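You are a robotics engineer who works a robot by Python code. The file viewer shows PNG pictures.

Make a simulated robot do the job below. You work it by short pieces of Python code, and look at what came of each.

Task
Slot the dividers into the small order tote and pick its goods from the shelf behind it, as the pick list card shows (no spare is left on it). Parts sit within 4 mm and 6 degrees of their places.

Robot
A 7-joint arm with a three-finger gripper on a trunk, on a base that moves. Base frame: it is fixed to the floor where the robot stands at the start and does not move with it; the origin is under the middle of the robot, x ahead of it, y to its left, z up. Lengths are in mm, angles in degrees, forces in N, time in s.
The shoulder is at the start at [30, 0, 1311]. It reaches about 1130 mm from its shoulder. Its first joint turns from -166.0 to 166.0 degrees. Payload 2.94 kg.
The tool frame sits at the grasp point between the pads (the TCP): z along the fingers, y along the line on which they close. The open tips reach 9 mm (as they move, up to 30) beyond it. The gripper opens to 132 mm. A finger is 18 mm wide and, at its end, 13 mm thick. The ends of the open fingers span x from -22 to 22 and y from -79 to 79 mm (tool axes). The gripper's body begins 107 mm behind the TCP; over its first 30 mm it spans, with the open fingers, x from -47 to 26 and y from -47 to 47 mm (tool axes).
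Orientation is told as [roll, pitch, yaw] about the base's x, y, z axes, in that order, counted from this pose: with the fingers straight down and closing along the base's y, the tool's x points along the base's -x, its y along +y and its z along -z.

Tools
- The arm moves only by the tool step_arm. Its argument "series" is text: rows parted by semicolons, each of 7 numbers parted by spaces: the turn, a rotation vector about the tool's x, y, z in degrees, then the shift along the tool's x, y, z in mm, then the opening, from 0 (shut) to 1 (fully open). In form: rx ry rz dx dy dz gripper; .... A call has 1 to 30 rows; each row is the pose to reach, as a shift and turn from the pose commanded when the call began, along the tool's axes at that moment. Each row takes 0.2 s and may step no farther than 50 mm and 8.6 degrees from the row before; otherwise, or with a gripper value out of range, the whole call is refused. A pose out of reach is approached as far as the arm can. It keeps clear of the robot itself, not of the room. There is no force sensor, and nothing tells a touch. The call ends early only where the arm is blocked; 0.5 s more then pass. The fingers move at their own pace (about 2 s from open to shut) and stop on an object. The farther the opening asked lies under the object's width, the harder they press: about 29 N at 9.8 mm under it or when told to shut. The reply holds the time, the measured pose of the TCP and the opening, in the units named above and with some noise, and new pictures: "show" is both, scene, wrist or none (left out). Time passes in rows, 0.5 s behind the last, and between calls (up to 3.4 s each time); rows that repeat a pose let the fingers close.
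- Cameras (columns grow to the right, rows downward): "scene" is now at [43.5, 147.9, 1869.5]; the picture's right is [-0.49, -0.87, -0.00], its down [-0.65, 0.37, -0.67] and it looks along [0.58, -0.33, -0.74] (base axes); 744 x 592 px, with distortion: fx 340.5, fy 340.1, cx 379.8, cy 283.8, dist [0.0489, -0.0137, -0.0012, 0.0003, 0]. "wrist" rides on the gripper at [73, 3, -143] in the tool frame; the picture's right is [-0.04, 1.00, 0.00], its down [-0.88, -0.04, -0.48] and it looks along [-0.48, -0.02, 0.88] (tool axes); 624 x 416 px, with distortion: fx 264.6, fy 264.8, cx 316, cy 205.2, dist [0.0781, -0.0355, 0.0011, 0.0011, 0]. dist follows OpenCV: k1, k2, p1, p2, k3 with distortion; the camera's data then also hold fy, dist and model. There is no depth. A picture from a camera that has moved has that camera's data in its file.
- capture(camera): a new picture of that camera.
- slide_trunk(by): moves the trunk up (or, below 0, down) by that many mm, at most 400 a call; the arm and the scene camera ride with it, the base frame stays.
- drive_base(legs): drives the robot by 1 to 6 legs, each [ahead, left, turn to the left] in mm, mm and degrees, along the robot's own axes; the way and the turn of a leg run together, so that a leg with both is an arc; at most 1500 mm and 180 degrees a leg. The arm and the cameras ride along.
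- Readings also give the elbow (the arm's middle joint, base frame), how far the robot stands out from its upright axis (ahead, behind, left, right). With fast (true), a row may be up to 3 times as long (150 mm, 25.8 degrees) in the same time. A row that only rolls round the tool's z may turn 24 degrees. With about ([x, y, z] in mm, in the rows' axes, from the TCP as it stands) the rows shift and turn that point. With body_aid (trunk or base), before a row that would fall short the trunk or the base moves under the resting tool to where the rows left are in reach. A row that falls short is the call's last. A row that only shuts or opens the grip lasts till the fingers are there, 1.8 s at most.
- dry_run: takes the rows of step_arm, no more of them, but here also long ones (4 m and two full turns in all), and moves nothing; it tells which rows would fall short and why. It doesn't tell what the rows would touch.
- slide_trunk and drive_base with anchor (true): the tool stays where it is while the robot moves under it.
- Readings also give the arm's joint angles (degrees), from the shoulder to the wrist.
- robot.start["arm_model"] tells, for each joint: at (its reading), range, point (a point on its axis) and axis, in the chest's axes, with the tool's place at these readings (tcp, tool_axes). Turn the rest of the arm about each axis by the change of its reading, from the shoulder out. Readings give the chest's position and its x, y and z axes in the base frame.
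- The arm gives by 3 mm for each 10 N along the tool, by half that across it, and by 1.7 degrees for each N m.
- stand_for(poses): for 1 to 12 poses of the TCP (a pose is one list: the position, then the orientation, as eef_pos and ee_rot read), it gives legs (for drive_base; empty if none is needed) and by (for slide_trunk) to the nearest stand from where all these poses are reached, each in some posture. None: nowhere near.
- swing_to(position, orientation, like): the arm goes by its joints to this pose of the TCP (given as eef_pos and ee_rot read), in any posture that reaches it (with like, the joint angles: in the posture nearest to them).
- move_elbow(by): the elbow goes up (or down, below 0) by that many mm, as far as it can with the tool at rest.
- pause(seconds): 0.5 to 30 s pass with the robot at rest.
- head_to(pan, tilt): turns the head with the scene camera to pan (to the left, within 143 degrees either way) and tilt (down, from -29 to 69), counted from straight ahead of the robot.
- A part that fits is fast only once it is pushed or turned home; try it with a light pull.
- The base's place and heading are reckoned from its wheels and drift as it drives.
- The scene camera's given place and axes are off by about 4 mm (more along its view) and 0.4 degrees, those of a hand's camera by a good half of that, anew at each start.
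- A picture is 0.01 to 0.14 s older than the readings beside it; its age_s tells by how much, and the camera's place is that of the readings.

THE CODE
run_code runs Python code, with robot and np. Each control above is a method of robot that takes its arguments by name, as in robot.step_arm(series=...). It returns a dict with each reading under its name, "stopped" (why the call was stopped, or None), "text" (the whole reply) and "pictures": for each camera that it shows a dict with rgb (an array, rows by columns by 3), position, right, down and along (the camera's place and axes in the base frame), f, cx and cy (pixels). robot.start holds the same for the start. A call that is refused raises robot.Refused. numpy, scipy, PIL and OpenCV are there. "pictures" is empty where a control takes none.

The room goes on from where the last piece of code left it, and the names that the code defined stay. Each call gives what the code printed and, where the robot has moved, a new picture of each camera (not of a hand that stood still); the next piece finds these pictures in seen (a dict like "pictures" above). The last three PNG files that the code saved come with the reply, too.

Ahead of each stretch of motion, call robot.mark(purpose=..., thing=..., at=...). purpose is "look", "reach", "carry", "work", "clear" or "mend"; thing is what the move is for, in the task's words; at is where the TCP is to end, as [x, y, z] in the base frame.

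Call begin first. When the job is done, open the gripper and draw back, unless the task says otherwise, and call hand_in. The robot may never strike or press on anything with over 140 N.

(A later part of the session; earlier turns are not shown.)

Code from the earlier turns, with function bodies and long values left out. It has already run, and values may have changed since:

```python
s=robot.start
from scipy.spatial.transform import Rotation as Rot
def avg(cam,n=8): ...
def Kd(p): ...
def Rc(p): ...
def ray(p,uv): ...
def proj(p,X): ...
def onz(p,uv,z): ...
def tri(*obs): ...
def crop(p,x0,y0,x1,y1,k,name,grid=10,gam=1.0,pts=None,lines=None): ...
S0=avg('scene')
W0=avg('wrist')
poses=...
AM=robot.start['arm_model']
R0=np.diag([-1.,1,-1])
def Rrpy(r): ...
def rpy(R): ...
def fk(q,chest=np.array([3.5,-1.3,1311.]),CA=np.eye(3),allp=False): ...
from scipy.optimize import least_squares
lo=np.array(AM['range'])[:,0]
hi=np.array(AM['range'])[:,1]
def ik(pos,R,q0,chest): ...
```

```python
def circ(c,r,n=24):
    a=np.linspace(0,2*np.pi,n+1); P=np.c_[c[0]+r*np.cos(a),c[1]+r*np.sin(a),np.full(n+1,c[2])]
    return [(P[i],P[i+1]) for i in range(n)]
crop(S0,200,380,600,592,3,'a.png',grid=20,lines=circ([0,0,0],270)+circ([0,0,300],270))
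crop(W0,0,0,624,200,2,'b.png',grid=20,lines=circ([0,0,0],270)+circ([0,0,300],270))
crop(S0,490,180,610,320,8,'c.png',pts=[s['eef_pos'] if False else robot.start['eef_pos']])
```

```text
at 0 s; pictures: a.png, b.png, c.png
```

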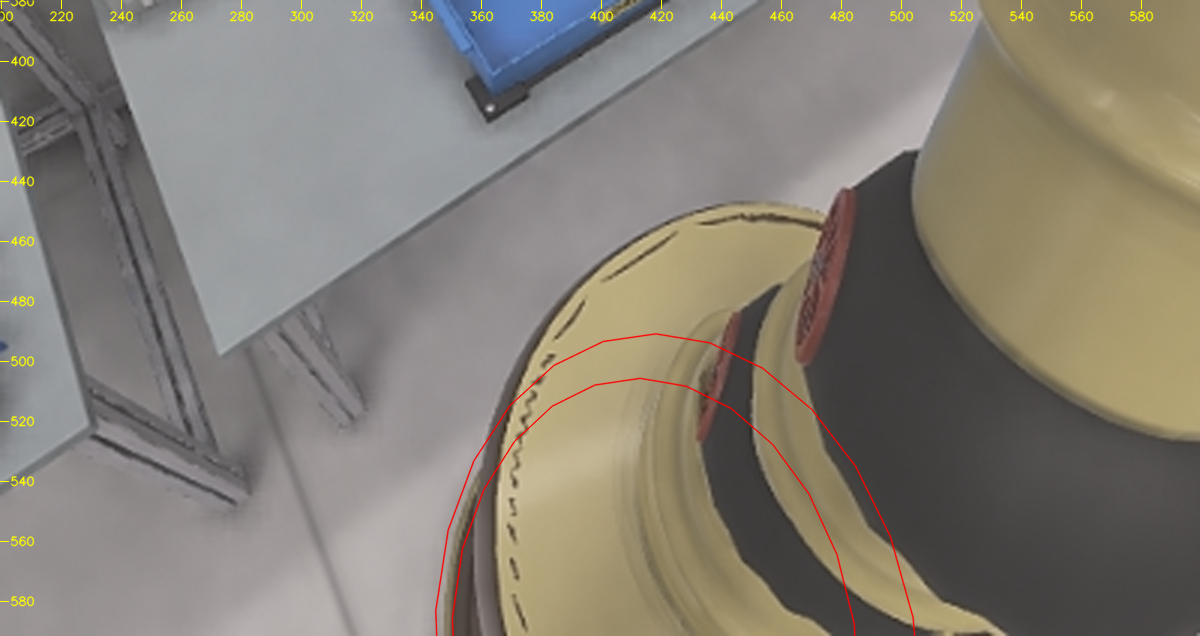

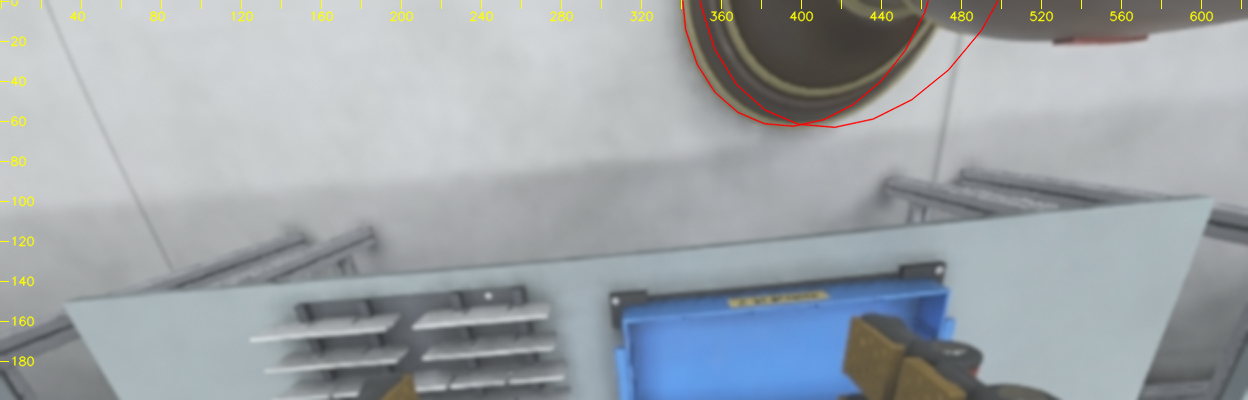

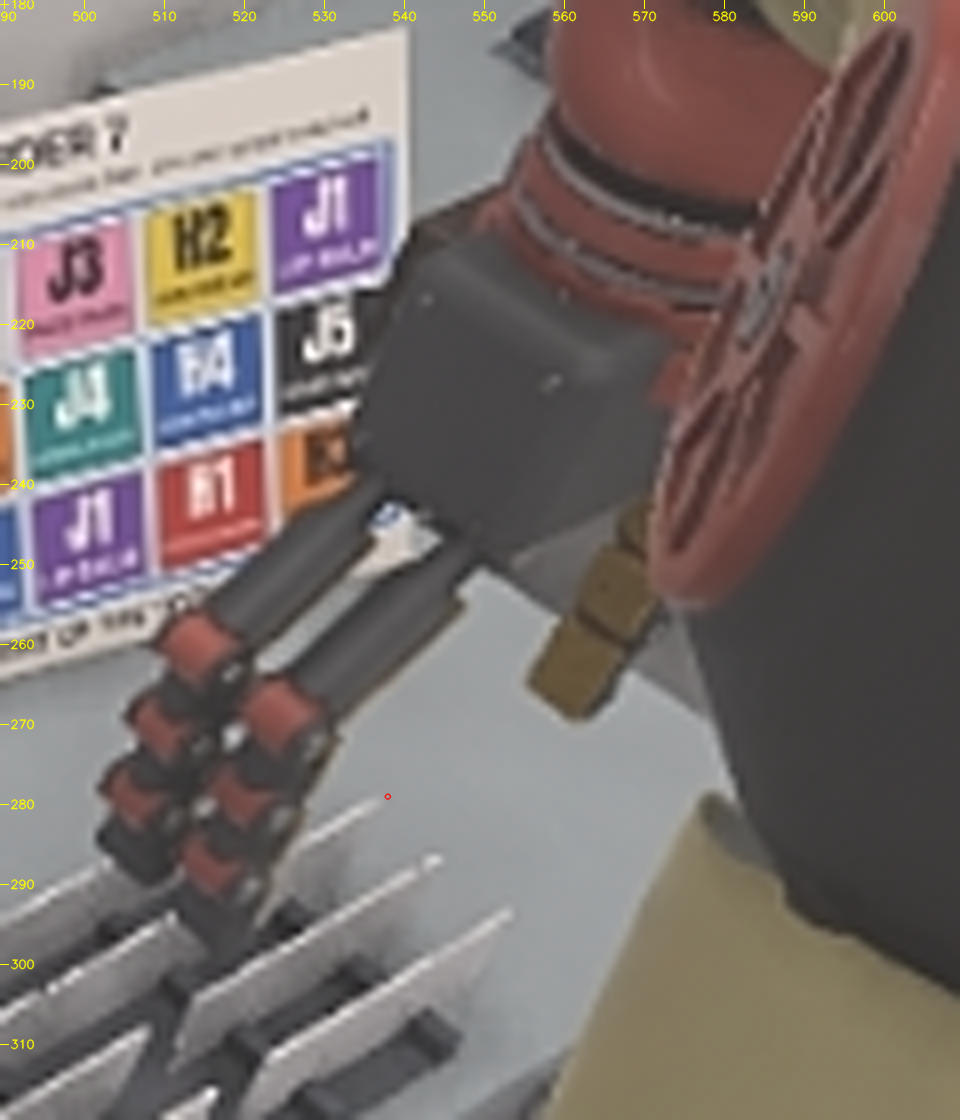

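```python
robot.mark(purpose='reach',thing='long divider',at=[425,-621,1330])
r=robot.drive_base(legs=[[115,-230,0]])
print(r['text'])
S1=avg('scene'); W1=avg('wrist'); last=r
crop(W1,120,200,340,370,6,'a.png')
```

```text
t: 2.3
eef_pos: [428.9, -620.1, 1329.7]
ee_rot: [0.4, 0.2, 0.2]
opening: 131.9
joint angles: [54.5, -2.4, 17.2, 100.6, 0.0, 64.7, -54.5]
elbow: [197.2, -301.0, 1738.3]
trunk travel left (down, up): [-375.0, 165.0]
robot x, y, heading: [116.0, -226.8, 0.1]
stands out: [373.0, 291.0, 270.0, 481.0]
chest position: [119.1, -232.7, 1311.0]
chest axes: [[1.0, 0.0033, -0.0029], [-0.0033, 1.0, 0.0026], [0.0029, -0.0026, 1.0]]
head pan, tilt: [-29.6, 47.9]
at 2 s; pictures: scene, wrist, a.png
```

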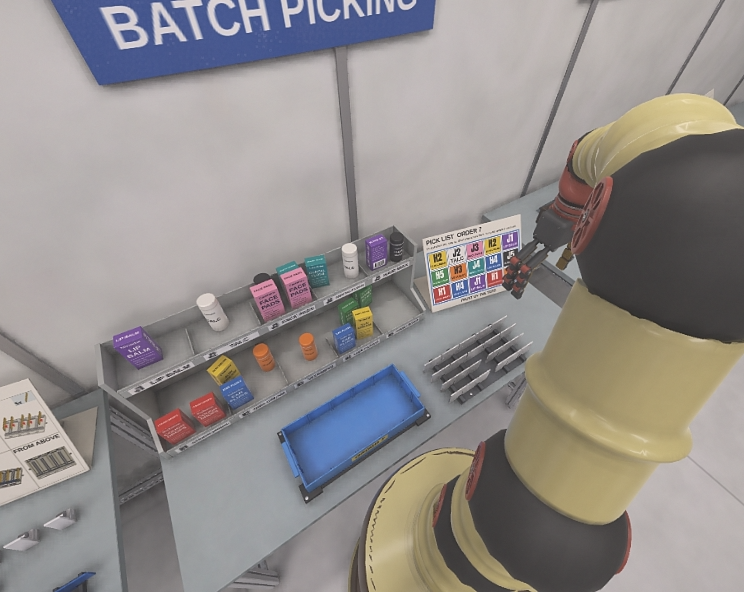

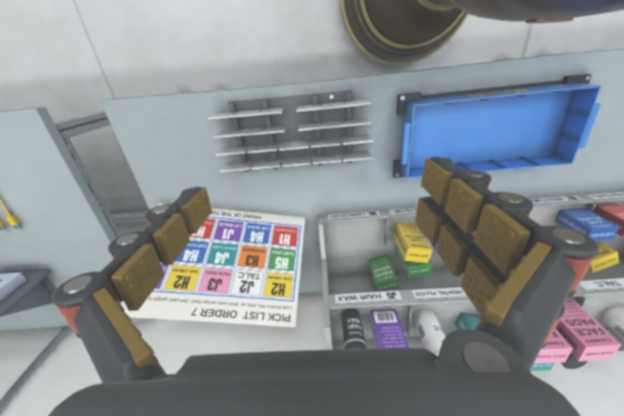

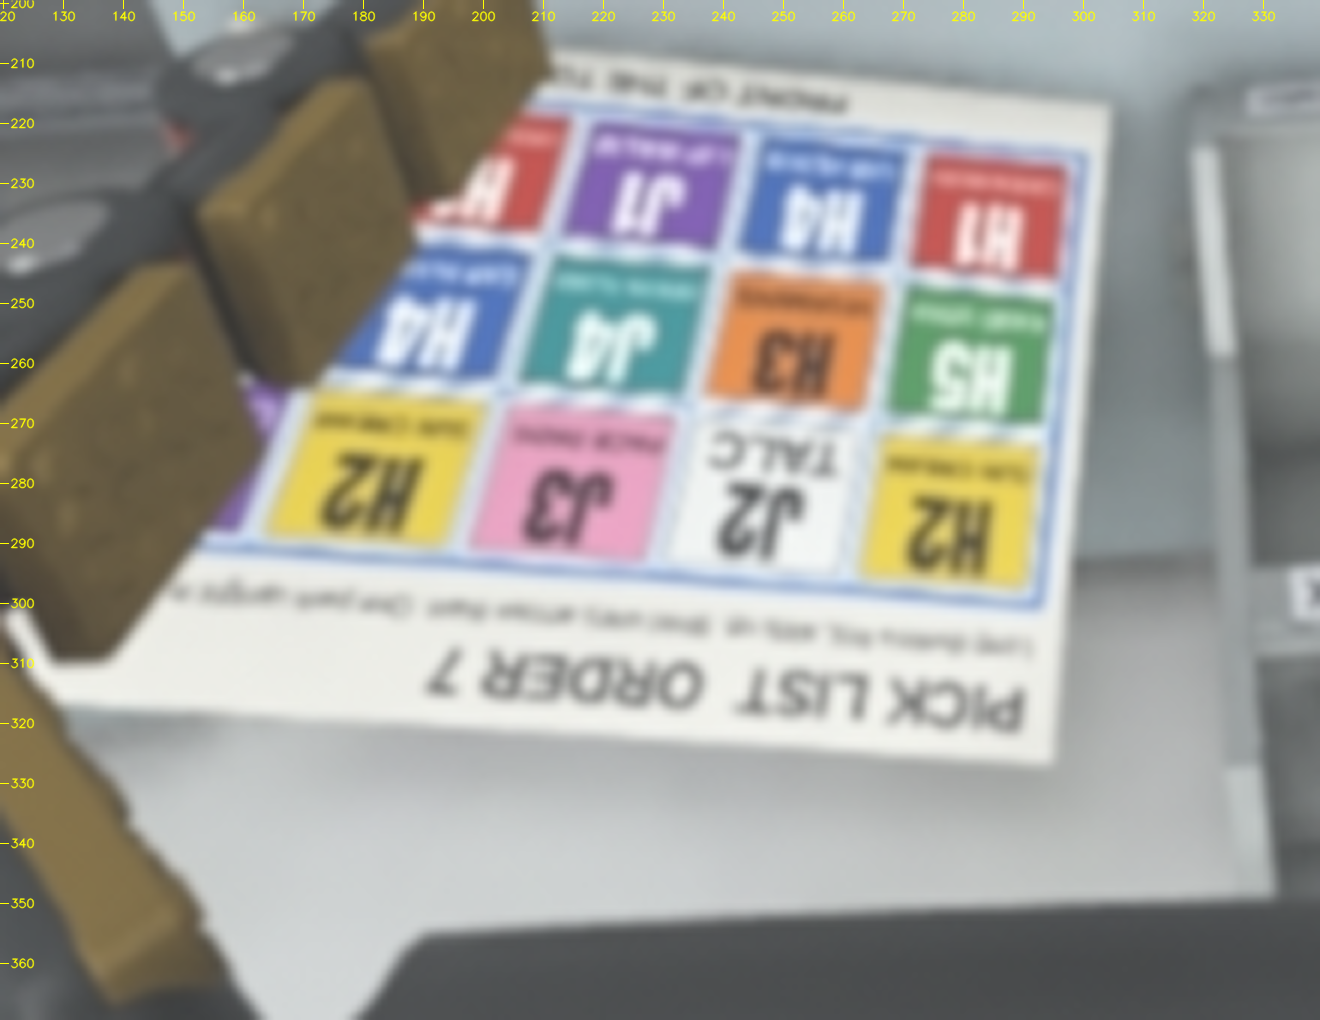

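```python
for W,rr in ((W0,robot.start),(W1,last)):
    R=Rrpy(rr['ee_rot']); print(R.T@(W['position']-np.array(rr['eef_pos'])), (R.T@Rc(W)).T.round(4).tolist())
    print(fk(rr['joint angles'],np.array(rr['chest position']),np.array(rr['chest axes']).T)[0],rr['eef_pos'])
print(S1['position'],S1['right'],S1['along'], W1['position'], last['pictures']['scene']['position'])
crop(W1,195,75,395,195,6,'a.png')
crop(W1,385,65,610,195,6,'b.png')
crop(S1,410,305,545,410,9,'c.png')
```

```text
[  72.3     4.9  -143.45] [[-0.0444, 0.999, -0.0012], [-0.8775, -0.0396, -0.4779], [-0.4775, -0.0202, 0.8784]]
[ 307.95 -388.19 1333.67] [309.8, -391.5, 1330.6]
[  72.9     3.26 -144.83] [[-0.0436, 0.999, 0.0039], [-0.8786, -0.0365, -0.4762], [-0.4756, -0.0242, 0.8794]]
[ 425.24 -619.16 1332.85] [428.9, -620.1, 1329.7]
[ 159.5  -82.9 1869.7] [-0.49 -0.87 -0.  ] [ 0.58 -0.33 -0.74] [ 356.5 -618.1 1474.8] [ 159.5  -82.9 1869.7]
at 2 s; pictures: a.png, b.png, c.png
```

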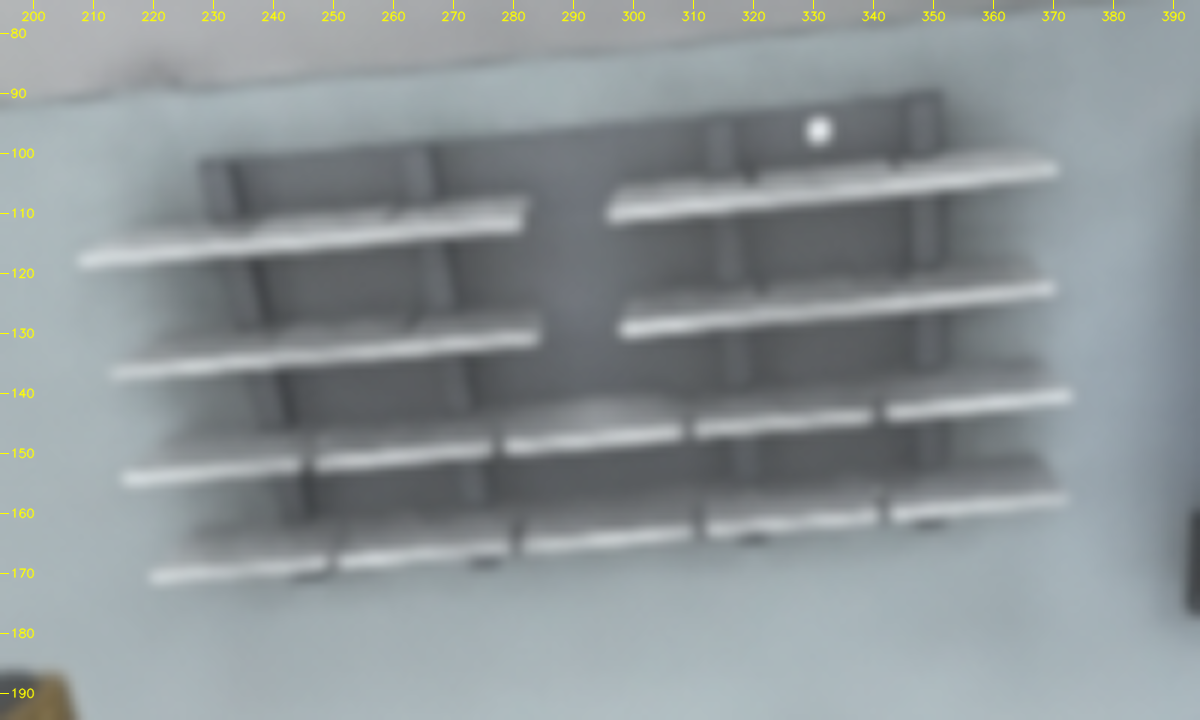

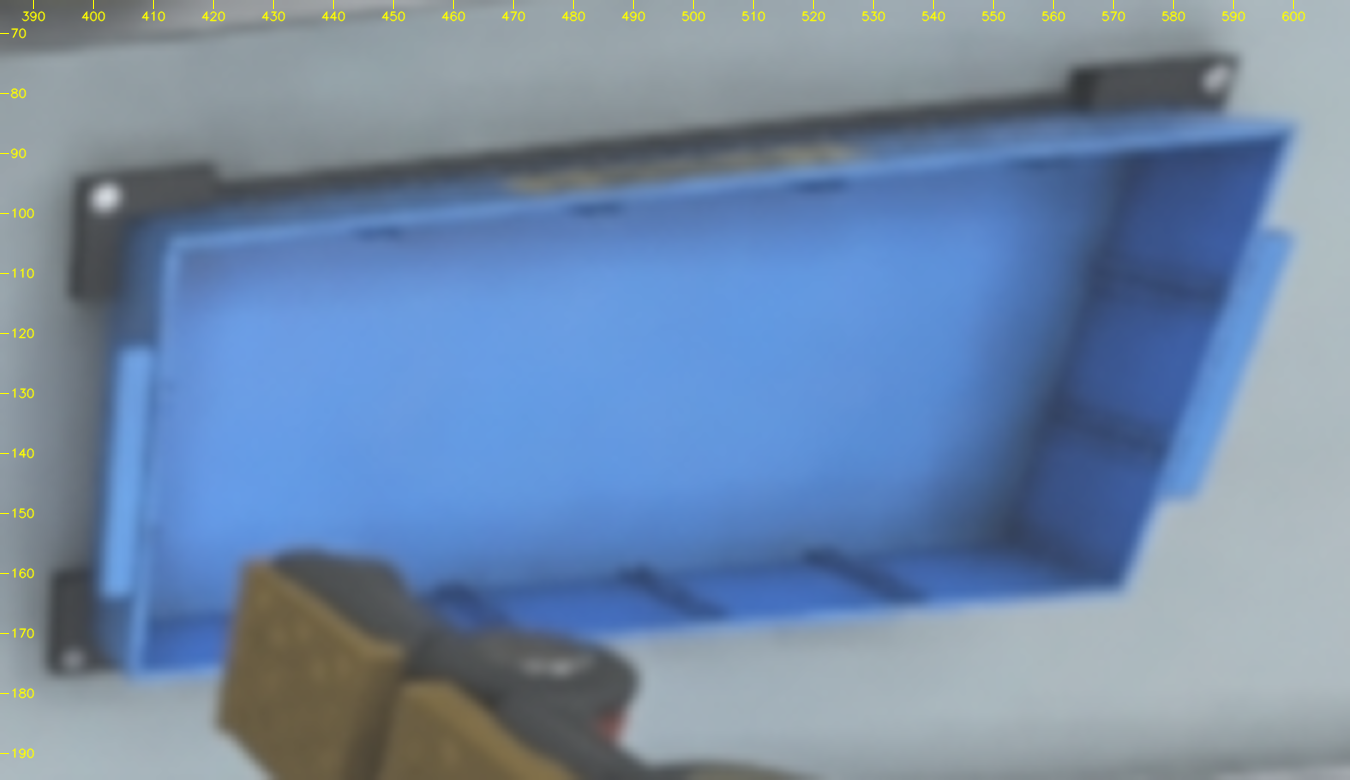

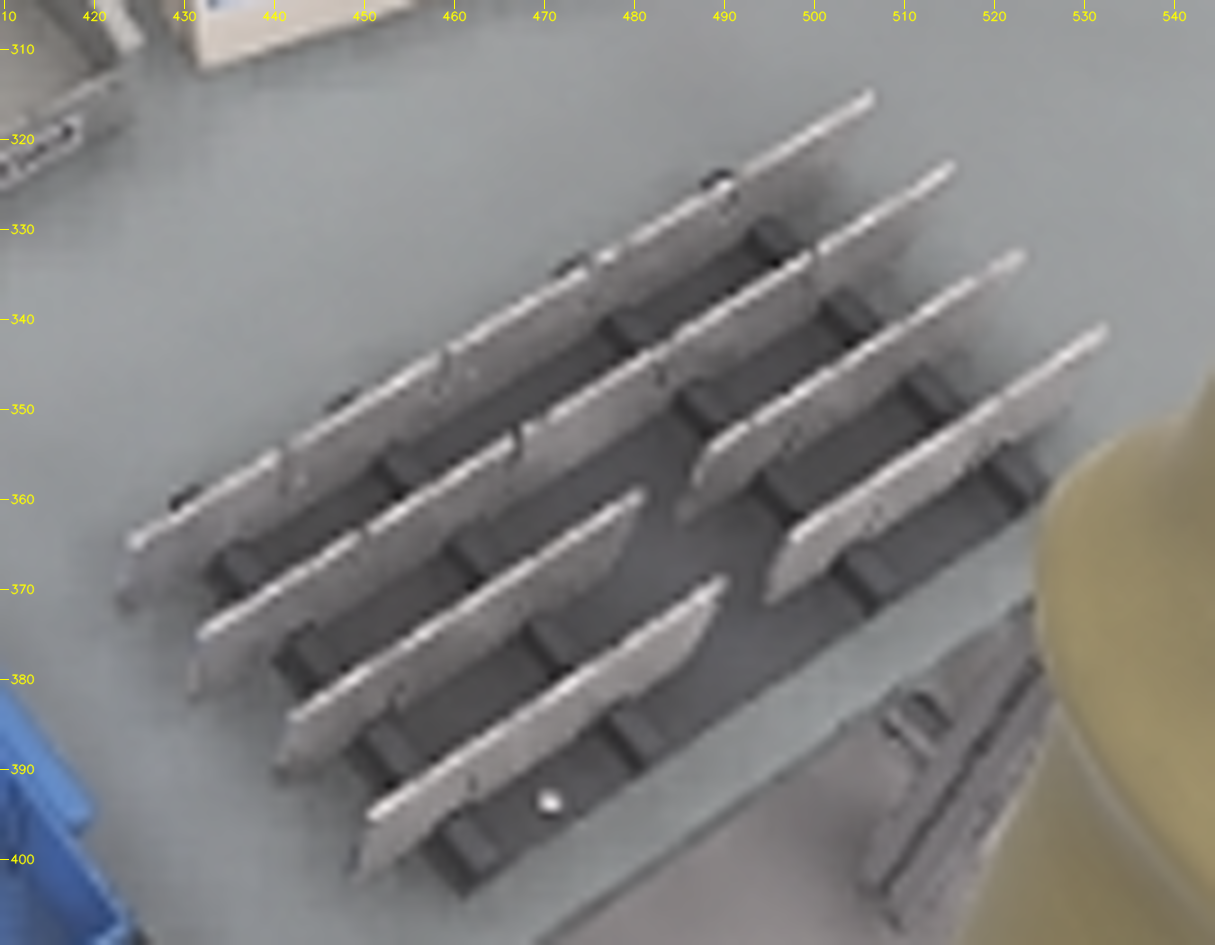

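```python
for p in (S0,S1,W0,W1): print(p['position'],Rot.from_matrix(Rc(p)).as_euler('zyx',degrees=True).round(3), (Rot.from_matrix(Rc(p)@Rc(S0 if p['f']>300 else W0).T).as_rotvec(degrees=True)).tolist())
V={'S0':S0,'W0':W0,'S1':S1,'W1':W1}
def blob(p,uv,r=3.0,it=4):
    g=p['rgbf'].mean(2) if 'rgbf' in p else p['rgb'].mean(2); u,v=uv
    for i in range(it):
        x0,y0=int(u-r-2),int(v-r-2); n=int(2*r+6)
        X,Y=np.meshgrid(np.arange(x0,x0+n),np.arange(y0,y0+n)); G=g[y0:y0+n,x0:x0+n]
        m=np.hypot(X-u,Y-v)<=r+.3
        th=G[m].min()+.5*(G[m].max()-G[m].min()); w=np.clip(G-th,0,None)*m
        u,v=(w*X).sum()/w.sum(),(w*Y).sum()/w.sum()
    return (round(u,2),round(v,2))
crop(S1,265,355,445,510,7,'a.png')
crop(S1,85,280,275,465,6,'b.png')
crop(S1,235,220,435,375,6,'c.png')
```

```text
[  43.5  147.9 1869.5] [127.4   35.55 156.04] [0.0, 0.0, 0.0]
[ 159.5  -82.9 1869.7] [127.17  35.6  156.24] [0.06872458683056615, 0.03468002708319654, 0.18996522513940226]
[ 238.  -386.6 1474.3] [-87.11  28.32 178.69] [0.0, 0.0, 0.0]
[ 356.5 -618.1 1474.8] [-87.39  28.2  178.93] [0.11373796489862906, 0.12700181358857413, 0.2483185249904665]
at 2 s; pictures: a.png, b.png, c.png
```

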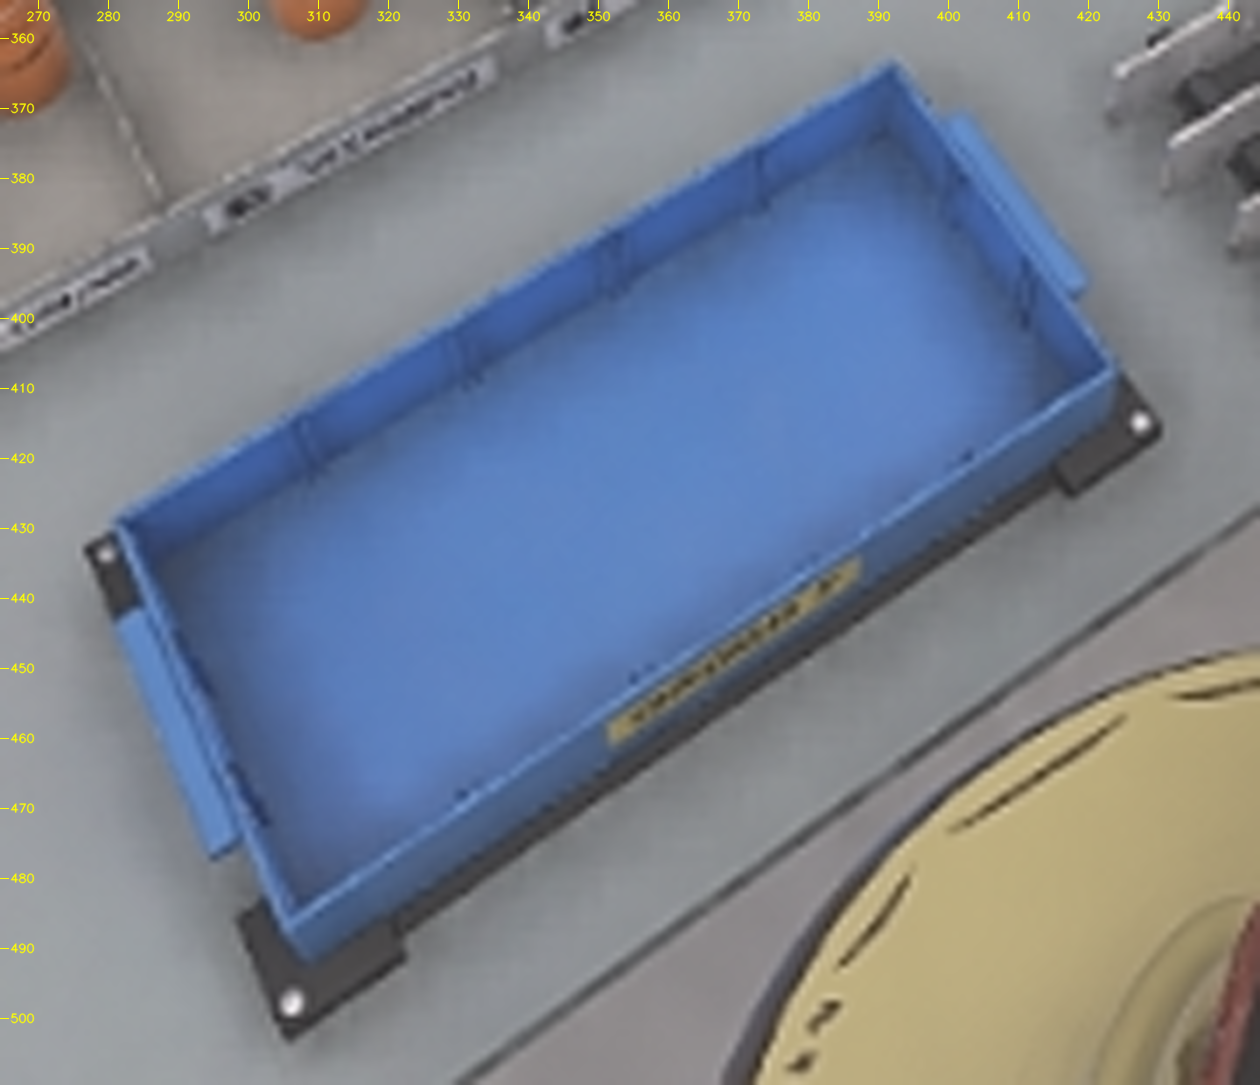

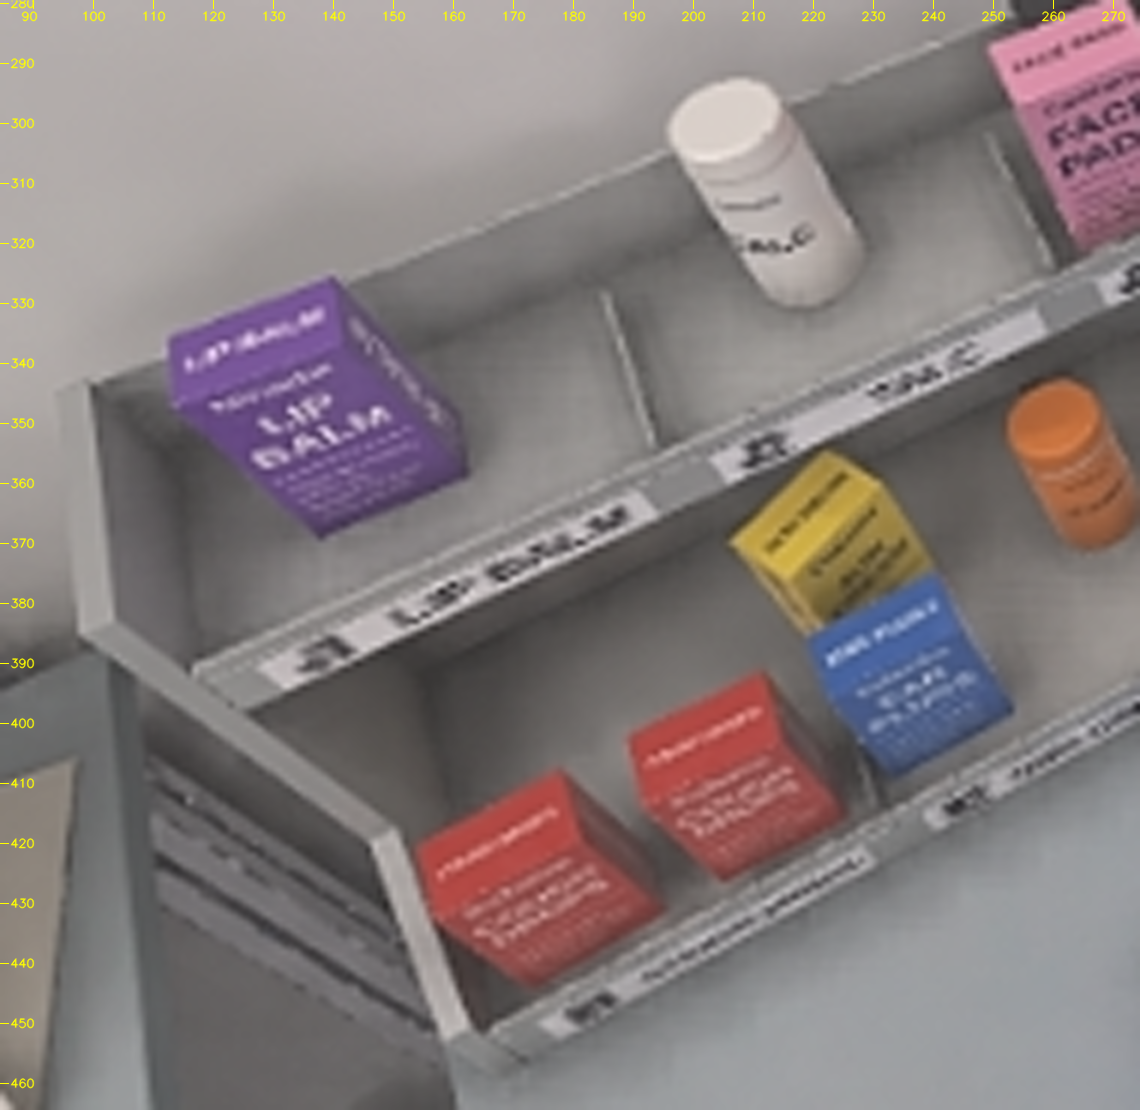

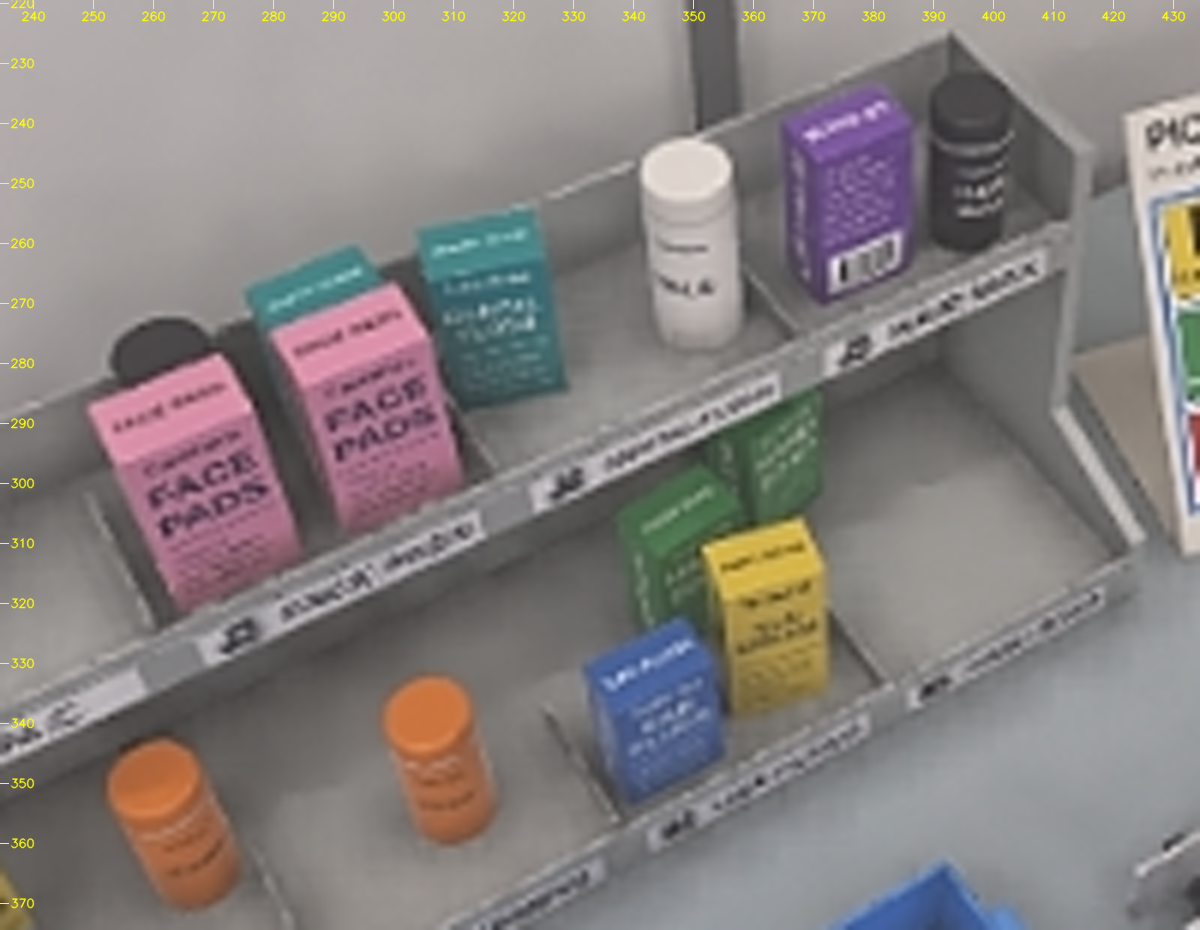

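```python
OBS={}
def add(view,**kw):
    for k,uv in kw.items(): OBS[(view,k)]=tuple(uv)
def addb(view,r=2.5,**kw):
    for k,uv in kw.items(): OBS[(view,k)]=blob(V[view],uv,r)
addb('S0',2,sFL=(362.8,415.6),sFR=(462.1,353.8),sBL=(334.3,367.7),sR=(499,337.9))
addb('S1',2,sFL=(306.3,497.8),sFR=(427.5,415),sBL=(279.7,433.7),sR=(470.5,393.7))
addb('W0',2.5,sFL=(469.3,134.7),sFR=(307.4,150),sR=(243.6,147.3))
addb('W1',3,sFL=(587,77.5),sFR=(402,97.3),sBR=(396.5,174.3),sR=(331,96.2))
# outer rim corners
add('S0',rFR=(460.2,345.4),rFL=(363.3,404.5),rBR=(429,311.5),rBL=(336.8,361.3))
add('S1',rFR=(424,407.3),rFL=(305.6,487.6),rBR=(392.3,363),rBL=(280.8,428.8))
add('W0',rFR=(311,159.5),rFL=(474.2,143.8),rBR=(317,219.2))
add('W1',rFR=(412.3,104.2),rFL=(601,85),rBR=(405.8,178),rBL=(572,163.2))
# divider top ends (L=left, R=right); rows 1 (front) .. 4 (back)
add('W1',d4L=(372,157.6),d4R=(219.3,170.7),d3L=(373.2,140.3),d3R=(214.7,154.3),d2aL=(370.3,122.4),d2aR=(297.7,129.3),d2bL=(284.3,130.8),d2bR=(212.7,136.8),d1aL=(370.7,102.6),d1aR=(295.7,110.2),d1bL=(281.5,111.6),d1bR=(207.5,118))
add('S1',d4L=(423.8,365.3),d4R=(506.6,315.2),d3L=(431.6,375.3),d3R=(515.5,322.8),d2aL=(441.6,384.5),d2aR=(481,359.5),d2bL=(488,355),d2bR=(523.4,332.8),d1aL=(450.5,395.4),d1aR=(490,369.2),d1bL=(497,364.6),d1bR=(532.5,341))
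add('S0',d4L=(456.9,313.1),d4R=(528.5,273),d3L=(465,320.7),d3R=(537,279.6),d2aL=(474,328.3),d2aR=(508.2,308.2),d2bL=(513.7,304.6),d2bR=(544.7,286.7),d1aL=(482.5,336.6),d1aR=(516.6,315.8),d1bL=(522.7,311.7),d1bR=(553.3,293.4)); del OBS[('S0','d4R')]
add('W0',d4L=(283.8,202.8),d3L=(281.5,187.8),d3R=(135.5,200.2),d2aL=(277,173.2),d2aR=(210.2,178.6),d2bR=(131.5,185.2),d1aL=(274,157.2),d1aR=(205.7,163),d1bR=(124.3,169.5))
add('S0',o1=(353.5,289),o2=(314.7,297),cTL=(452.7,203.5),cBL=(459.7,272.5),cTR=(540.3,182.6),yBL=(392.3,265.8),yBR=(407,262.2),lipBR=(225,265),lipbFR=(240.3,296.3),lipbFL=(220,304.3))
add('W0',o1=(398,285.3),o2=(447,293),cTL=(209,360),cBL=(235.5,249.7),cTR=(34.5,349.7),yBL=(337,297),yBR=(315,295.7),lipBR=(597.5,391.5),lipbFR=(565,335.5),lipbFL=(590,335))
add('S1',o1=(305.8,338.7),o2=(260.2,349.3),cTL=(422,238.7),cBL=(431.7,312.3),yBL=(351.5,310.3),yBR=(368.3,305.8),lipBR=(139.7,325.5),lipbFR=(162.7,358.3),lipbFL=(138,369.5))
add('W1',cTL=(295,327),cBL=(304.8,216.8))
def corr(p,m,dr=None,nz=None):
    q=dict(p); R=Rc(p); pos=p['position']+R@m[:3]; R=R@Rot.from_rotvec(np.radians(m[3:6])).as_matrix()
    if nz is not None:
        pos=pos+nz[:3]; R=Rot.from_rotvec(np.radians(nz[3:])).as_matrix()@R
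    if dr is not None:
        Z=Rot.from_euler('z',dr[2],degrees=True).as_matrix(); pos=Z@pos+np.r_[dr[:2],0]; R=Z@R
    q['position']=pos;q['right'],q['down'],q['along']=R.T; return q
OLD={'S0','W0'}
PT={}; CAL={'w':np.zeros(6),'s':np.zeros(6),'dr':np.zeros(3)}; NZ={}
SIG={}
def fastproj(p,pos,R,X):
    Y=(X-pos)@R; x=Y[:,0]/Y[:,2];y=Y[:,1]/Y[:,2];r2=x*x+y*y;k1,k2,p1,p2,k3=p['dist']
    c=1+k1*r2+k2*r2*r2+k3*r2**3
    return np.c_[p['f']*(x*c+2*p1*x*y+p2*(r2+2*x*x))+p['cx'],p['fy']*(y*c+p1*(r2+2*y*y)+2*p2*x*y)+p['cy']]
def C(view):
    p=V[view]; return corr(p,CAL['s' if p['f']>300 else 'w'],CAL['dr'] if view in OLD else None,NZ.get(view))
def bundle(npos=0.4,nrot=0.06,verbose=True,extra=None):
    names=sorted({k for v,k in OBS if sum(1 for a,b in OBS if b==k)>1}); views=sorted({v for v,k in OBS})
    for k in names:
        if k not in PT: PT[k]=tri(*[(C(v),uv) for (v,kk),uv in OBS.items() if kk==k])[0]
    ix={k:i for i,k in enumerate(names)}
    per={v:[(ix[k],uv,SIG.get(k,0.15 if k[0]=='s' else 0.35)) for (vv,k),uv in OBS.items() if vv==v and k in ix] for v in views}
    x0=np.r_[CAL['w'],CAL['s'],CAL['dr'],np.zeros(6*len(views)),np.concatenate([PT[k] for k in names])]
    n0=15+6*len(views)
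    def f(x,show=False):
        P=x[n0:].reshape(-1,3); res=[x[:3]/2.3,x[3:6]/.25,x[6:9]/4,x[9:12]/.4,x[12:14]/5,x[14:15]/.4]
        for j,v in enumerate(views):
            nz=x[15+6*j:21+6*j]; res+= [nz[:3]/npos,nz[3:]/nrot]
            if not per[v]: continue
            p=V[v]; q=corr(p,x[6:12] if p['f']>300 else x[:6],x[12:15] if v in OLD else None,nz)
            I=[a[0] for a in per[v]]; e=fastproj(p,q['position'],np.array([q['right'],q['down'],q['along']]).T,P[I])-np.array([a[1] for a in per[v]])
            sg=np.array([a[2] for a in per[v]])[:,None]; z=e/sg; z=z/(1+(z/2.5)**2)**.25
            res.append(z.ravel())
            if show: print(v,'rms %.2f'%np.sqrt((e**2).mean()),'nz',nz,[(names[i],ee.round(1).tolist()) for i,ee in zip(I,e) if np.abs(ee).max()>.7])
        if extra: res.append(np.array(extra({k:P[i] for k,i in ix.items()})))
        return np.concatenate(res)
    s=least_squares(f,x0,method='lm'); x=s.x
    CAL['w'],CAL['s'],CAL['dr']=x[:6],x[6:12],x[12:15]
    for j,v in enumerate(views): NZ[v]=x[15+6*j:21+6*j]
    for k,i in ix.items(): PT[k]=x[n0+3*i:n0+3*i+3]
    sd=np.sqrt(np.diag(np.linalg.inv(s.jac.T@s.jac)))
    if verbose:
        f(x,True); print(CAL,'sd',sd[:15])
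    return {k:sd[n0+3*i:n0+3*i+3] for k,i in ix.items()}
sd=bundle()
for k in sorted(PT): print(k,PT[k],sd[k])
```

```text
S0 rms 0.20 nz [-0.01  0.03 -0.13  0.05  0.01  0.01] []
S1 rms 0.19 nz [ 0.01 -0.02  0.11 -0.05 -0.01 -0.01] []
W0 rms 0.23 nz [-0.   -0.02  0.3   0.07 -0.03 -0.01] [('yBR', [0.3, -0.8])]
W1 rms 0.17 nz [-0.    0.01 -0.27 -0.07  0.02  0.01] []
{'w': array([-0.4 ,  0.34, -0.64, -0.16, -0.08, -0.12]), 's': array([-1.07,  1.82,  1.33, -0.07,  0.19,  0.04]), 'dr': array([-1.55,  1.05,  0.18])} sd [2.19 2.11 2.15 0.2  0.17 0.19 3.14 2.72 3.53 0.17 0.19 0.21 1.44 1.85 0.07]
cBL [ 770.48 -669.28  780.57] [4.91 3.68 6.62]
cTL [ 918.   -691.36 1045.16] [5.26 3.58 4.87]
cTR [  855.52 -1117.33  1041.47] [ 9.12 10.97  7.47]
d1aL [ 444.52 -499.24  837.01] [3.42 2.96 5.58]
d1aR [ 452.95 -668.87  838.3 ] [3.45 3.18 5.89]
d1bL [ 454.91 -701.2   838.34] [3.48 3.3  6.11]
d1bR [ 463.82 -872.15  837.39] [3.64 4.16 6.53]
d2aL [ 487.49 -497.02  835.88] [3.52 2.98 5.62]
d2aR [ 495.12 -667.59  838.  ] [3.56 3.21 5.93]
d2bL [ 497.82 -699.51  836.64] [3.6  3.32 6.11]
d2bR [ 505.87 -870.24  837.72] [3.77 4.2  6.57]
d3L [ 528.5  -488.21  838.24] [3.62 3.   5.63]
d3R [ 549.04 -875.45  837.87] [3.94 4.29 6.64]
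d4L [ 572.98 -487.24  835.15] [3.78 3.04 5.69]
d4R [ 592.   -873.94  836.4 ] [4.43 4.73 8.08]
lipBR [ 895.    192.86 1145.87] [5.45 5.34 4.73]
lipbFL [ 856.35  251.1  1037.21] [5.52 5.7  5.25]
lipbFR [ 856.83  190.87 1038.42] [5.41 5.37 5.16]
o1 [ 811.08 -175.03  913.25] [5.02 3.81 5.63]
o2 [844.23 -34.81 913.98] [5.28 4.39 5.69]
rBL [609.08  -7.36 837.27] [4.31 4.36 5.65]
rBR [ 629.55 -398.56  837.85] [4.   3.15 5.64]
rFL [433.61 -16.23 837.23] [3.87 4.23 5.46]
rFR [ 453.38 -406.7   837.97] [3.47 3.02 5.48]
sBL [616.72   3.73 793.38] [4.65 4.43 6.59]
sFL [422.24  -6.2  792.69] [3.96 4.3  5.67]
sFR [ 443.08 -417.18  790.27] [3.53 3.06 5.61]
sR [ 433.5  -585.52  778.29] [3.51 3.06 5.84]
yBL [ 823.96 -349.81  938.73] [5.07 3.4  5.58]
yBR [ 814.35 -410.52  938.66] [5.12 3.38 5.79]
at 2 s; pictures: none, as the robot has not moved
```

```python
from scipy.spatial.transform import Slerp
HE=[]  # hand-eye samples from readings
def note_reading(r,W):
    R=Rrpy(r['ee_rot']); HE.append((R.T@(W['position']-np.array(r['eef_pos'])),R.T@Rc(W)))
note_reading(robot.start,W0); note_reading(last,W1)
def TC():
    return np.mean([h[0] for h in HE],0),Rot.from_matrix([h[1] for h in HE]).mean().as_matrix()
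def toolpose(W):
    t,Rt=TC(); R=Rc(W)@Rt.T; return W['position']-R@t,R
ST={'pos':None,'R':None,'g':1.0}
ST['pos'],ST['R']=toolpose(W1)
def plan(wps,start,g0,vmax=45.,wmax=8.0,amax=14.,blend=40.):
    """wps: list of (pos,R,g[,v]); returns poses along a rounded path with eased speed"""
    P=[np.array(start[0],float)]+[np.array(w[0],float) for w in wps]; Rs=[start[1]]+[w[1] for w in wps]; G=[g0]+[w[2] for w in wps]
    vs=[w[3] if len(w)>3 else vmax for w in wps]
    L=[max(np.linalg.norm(P[i+1]-P[i]),np.degrees(Rot.from_matrix(Rs[i+1]@Rs[i].T).magnitude())*vmax/wmax,1e-3) for i in range(len(wps))]
    S=np.r_[0,np.cumsum(L)]; n=max(int(S[-1]/.5),20); s=np.linspace(0,S[-1],n+1); ds=s[1]
    q=Rot.from_matrix(Rs); X=np.c_[[np.interp(s,S,np.array(P)[:,k]) for k in range(3)]].T
    Q=Slerp(S,q)(s).as_quat()
    for i in range(1,len(Q)):
        if Q[i]@Q[i-1]<0: Q[i]*=-1
    Y=np.c_[X,Q]; Z=Y.copy()
    for j in range(1,len(wps)):
        b=min(blend[j-1] if hasattr(blend,'__len__') else blend,L[j-1]*.49,L[j]*.49)
        if b<1: continue
        i0,i1,ic=int((S[j]-b)/ds),int((S[j]+b)/ds),int(S[j]/ds); t=np.linspace(0,1,i1-i0+1)[:,None]
        Z[i0:i1+1]=(1-t)**2*Y[i0]+2*t*(1-t)*Y[ic]+t*t*Y[i1]
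    v=np.array([vs[min(np.searchsorted(S,x,side='right')-1,len(vs)-1)] for x in s],float); v[0]=v[-1]=min(2.,v.min())
    for i in range(1,n+1): v[i]=min(v[i],np.sqrt(v[i-1]**2+2*amax*ds))
    for i in range(n-1,-1,-1): v[i]=min(v[i],np.sqrt(v[i+1]**2+2*amax*ds))
    T=np.r_[0,np.cumsum(2*ds/(v[1:]+v[:-1]))]; N=int(np.ceil(T[-1])); out=[]
    for k in range(1,N+1):
        x=np.interp(k*T[-1]/N,T,s); z=np.array([np.interp(x,s,Z[:,c]) for c in range(7)])
        out.append((z[:3],Rot.from_quat(z[3:]).as_matrix(),float(np.interp(x,S,G))))
    return out
def rows(poses,base):
    p0,Rb=base; o=[]
    for p,R,g in poses:
        o.append(' '.join('%.3f'%x for x in np.r_[Rot.from_matrix(Rb.T@R).as_rotvec(degrees=True),Rb.T@(p-p0)])+' %.4f'%min(1,max(0,g)))
    return '; '.join(o)
LOG=[]
def run(poses,sync=True,quiet=False):
    global last
    for i in range(0,len(poses),30):
        ch=poses[i:i+30]
        r=robot.step_arm(series=rows(ch,(ST['pos'],ST['R'])),show='wrist'); last=r
        ST['pos'],ST['R'],ST['g']=ch[-1]
        W=r['pictures']['wrist']; note_reading(r,W); mp,mR=toolpose(W); LOG.append((r,ch[-1]))
        ST['mp'],ST['mR']=mp,mR
        if not quiet: print('t',r['t'],'stop',r['stopped'],'pos',mp,'rpy',rpy(mR),'err',mp-ST['pos'],Rot.from_matrix(mR@ST['R'].T).as_rotvec(degrees=True),'open',r['opening'],'q',r['joint angles'],'chest',r['chest position'])
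        if r['stopped']: print(r['text']); ST['pos'],ST['R']=mp,mR; return r
    if sync: ST['pos'],ST['R']=mp,mR
    return r
def go(*wps,sync=True,hold=0,**kw):
    ps=plan(list(wps),(ST['pos'],ST['R']),ST['g'],**kw); ps+= [ps[-1]]*hold
    return run(ps,sync)
def dry(*wps,**kw):
    ps=plan(list(wps),(ST['pos'],ST['R']),ST['g'],**kw); n=len(ps)
    if n>30: ps=[ps[int(round(i))] for i in np.linspace(0,n-1,30)]
    print(n,'rows;',robot.dry_run(series=rows(ps,(ST['pos'],ST['R'])))['text'])
def snap(name,n=6):
    V['W'+name]=avg('wrist',n); V['S'+name]=avg('scene',n); V['W'+name]['open']=last['opening']; return V['W'+name],V['S'+name]
RL=Rrpy([0,0,92.9])
dry(([560,-600,1040],RL,0.45),([582.5,-680.6,930],RL,0.25),([582.5,-680.6,845],RL,0.25))
robot.mark(purpose='reach',thing='long divider',at=[582,-681,845])
go(([560,-600,1040],RL,0.45))
W2,S2=snap('2'); print(S2['position'])
crop(W2,0,0,624,416,2,'a.png',grid=20)
```

```text
20 rows; every row is in reach
t 7.2 stop None pos [ 560.29 -596.64 1041.32] rpy [ 0.21  0.18 92.98] err [0.29 3.36 1.32] [-0.19  0.2   0.08] open 58.9 q [41.8, 20.5, 30.8, 93.8, -0.3, 34.7, -134.3] chest [119.7, -230.3, 1311.0]
[ 161.   -81.4 1869.5]
at 7 s; pictures: scene, wrist, a.png
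```

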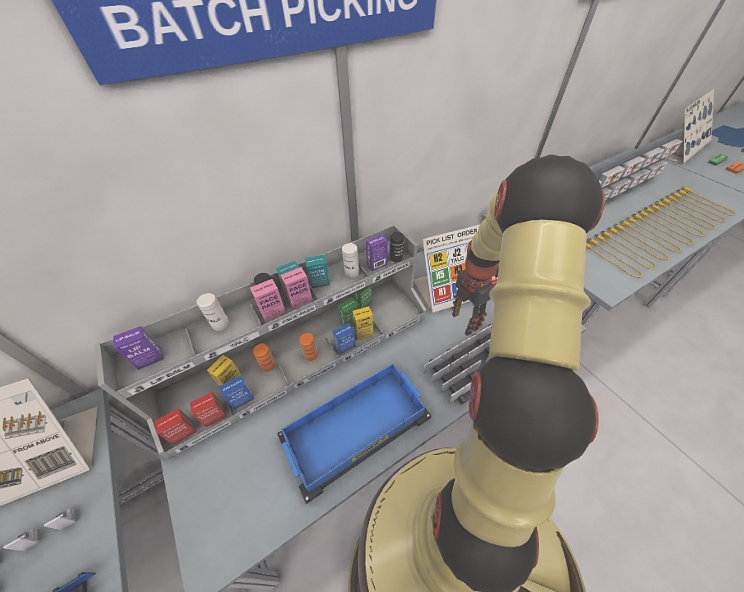

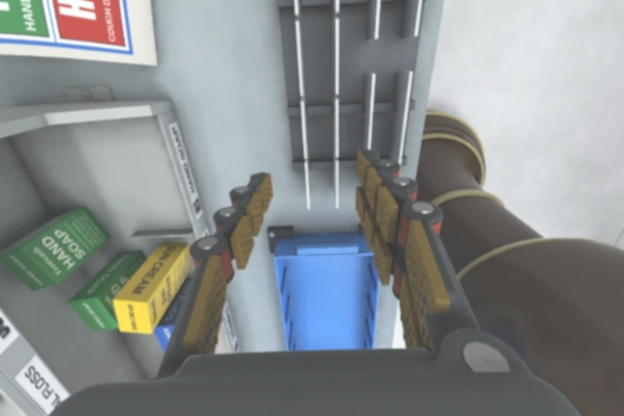

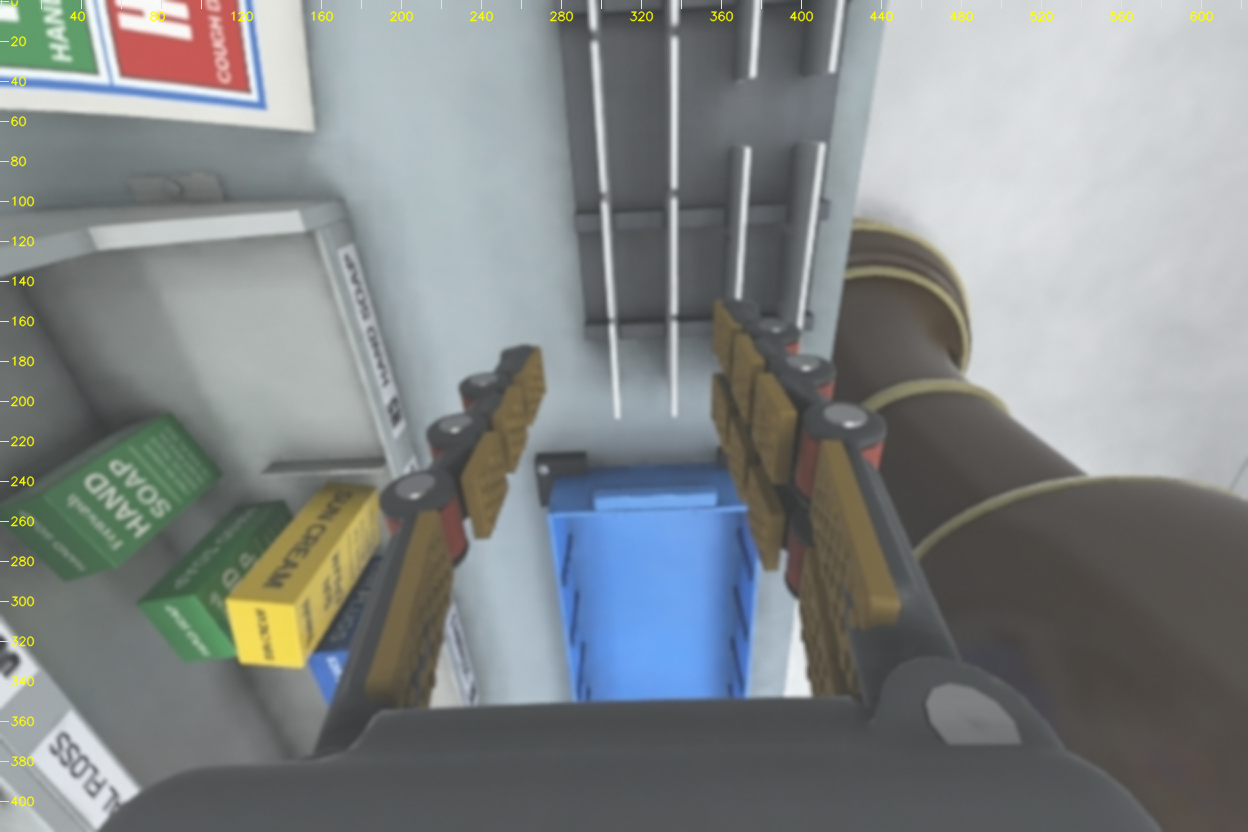

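```python
print(Rot.from_matrix(Rc(S2)@Rc(S1).T).as_rotvec(degrees=True).tolist(), last['text'])
print(np.array([h[0] for h in HE]))
crop(W2,270,0,440,170,7,'a.png',pts=None)
crop(W2,235,140,405,310,7,'b.png')
crop(S2,440,255,520,345,12,'c.png',pts=[ST['mp']])
for k in ('d4L','d3L','d2aR','d1aR','sBR','rBR','rFR','sR','cBL'):
    if k in PT: print(k,proj(C('W2'),PT[k]))
```

```text
[-0.04171302295622912, 0.05032328767826294, 0.0040995905632583655] t: 7.2
eef_pos: [560.6, -596.0, 1041.9]
ee_rot: [0.2, 0.2, 92.9]
opening: 58.9
joint angles: [41.8, 20.5, 30.8, 93.8, -0.3, 34.7, -134.3]
elbow: [351.9, -413.5, 1626.7]
joints allow a turn about the tool's z of: [300.0, -30.0]
trunk travel left (down, up): [-375.0, 165.0]
robot x, y, heading: [116.0, -226.6, 0.1]
stands out: [510.0, 291.0, 270.0, 464.0]
chest position: [119.7, -230.3, 1311.0]
chest axes: [[1.0, 0.0034, -0.0037], [-0.0034, 1.0, 0.0019], [0.0037, -0.0019, 1.0]]
head pan, tilt: [-29.6, 47.9]
[[  72.3     4.9  -143.45]
 [  72.9     3.26 -144.83]
 [  73.6     4.4  -143.23]]
d4L [[306.63 200.22]]
d3L [[336.58 200.86]]
d2aR [[373.84  60.95]]
d1aR [[411.61  59.46]]
rBR [[272.36 248.82]]
rFR [[380.71 245.84]]
sR [[401.04 124.72]]
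cBL [[154.92  55.17]]
at 7 s; pictures: a.png, b.png, c.png
```

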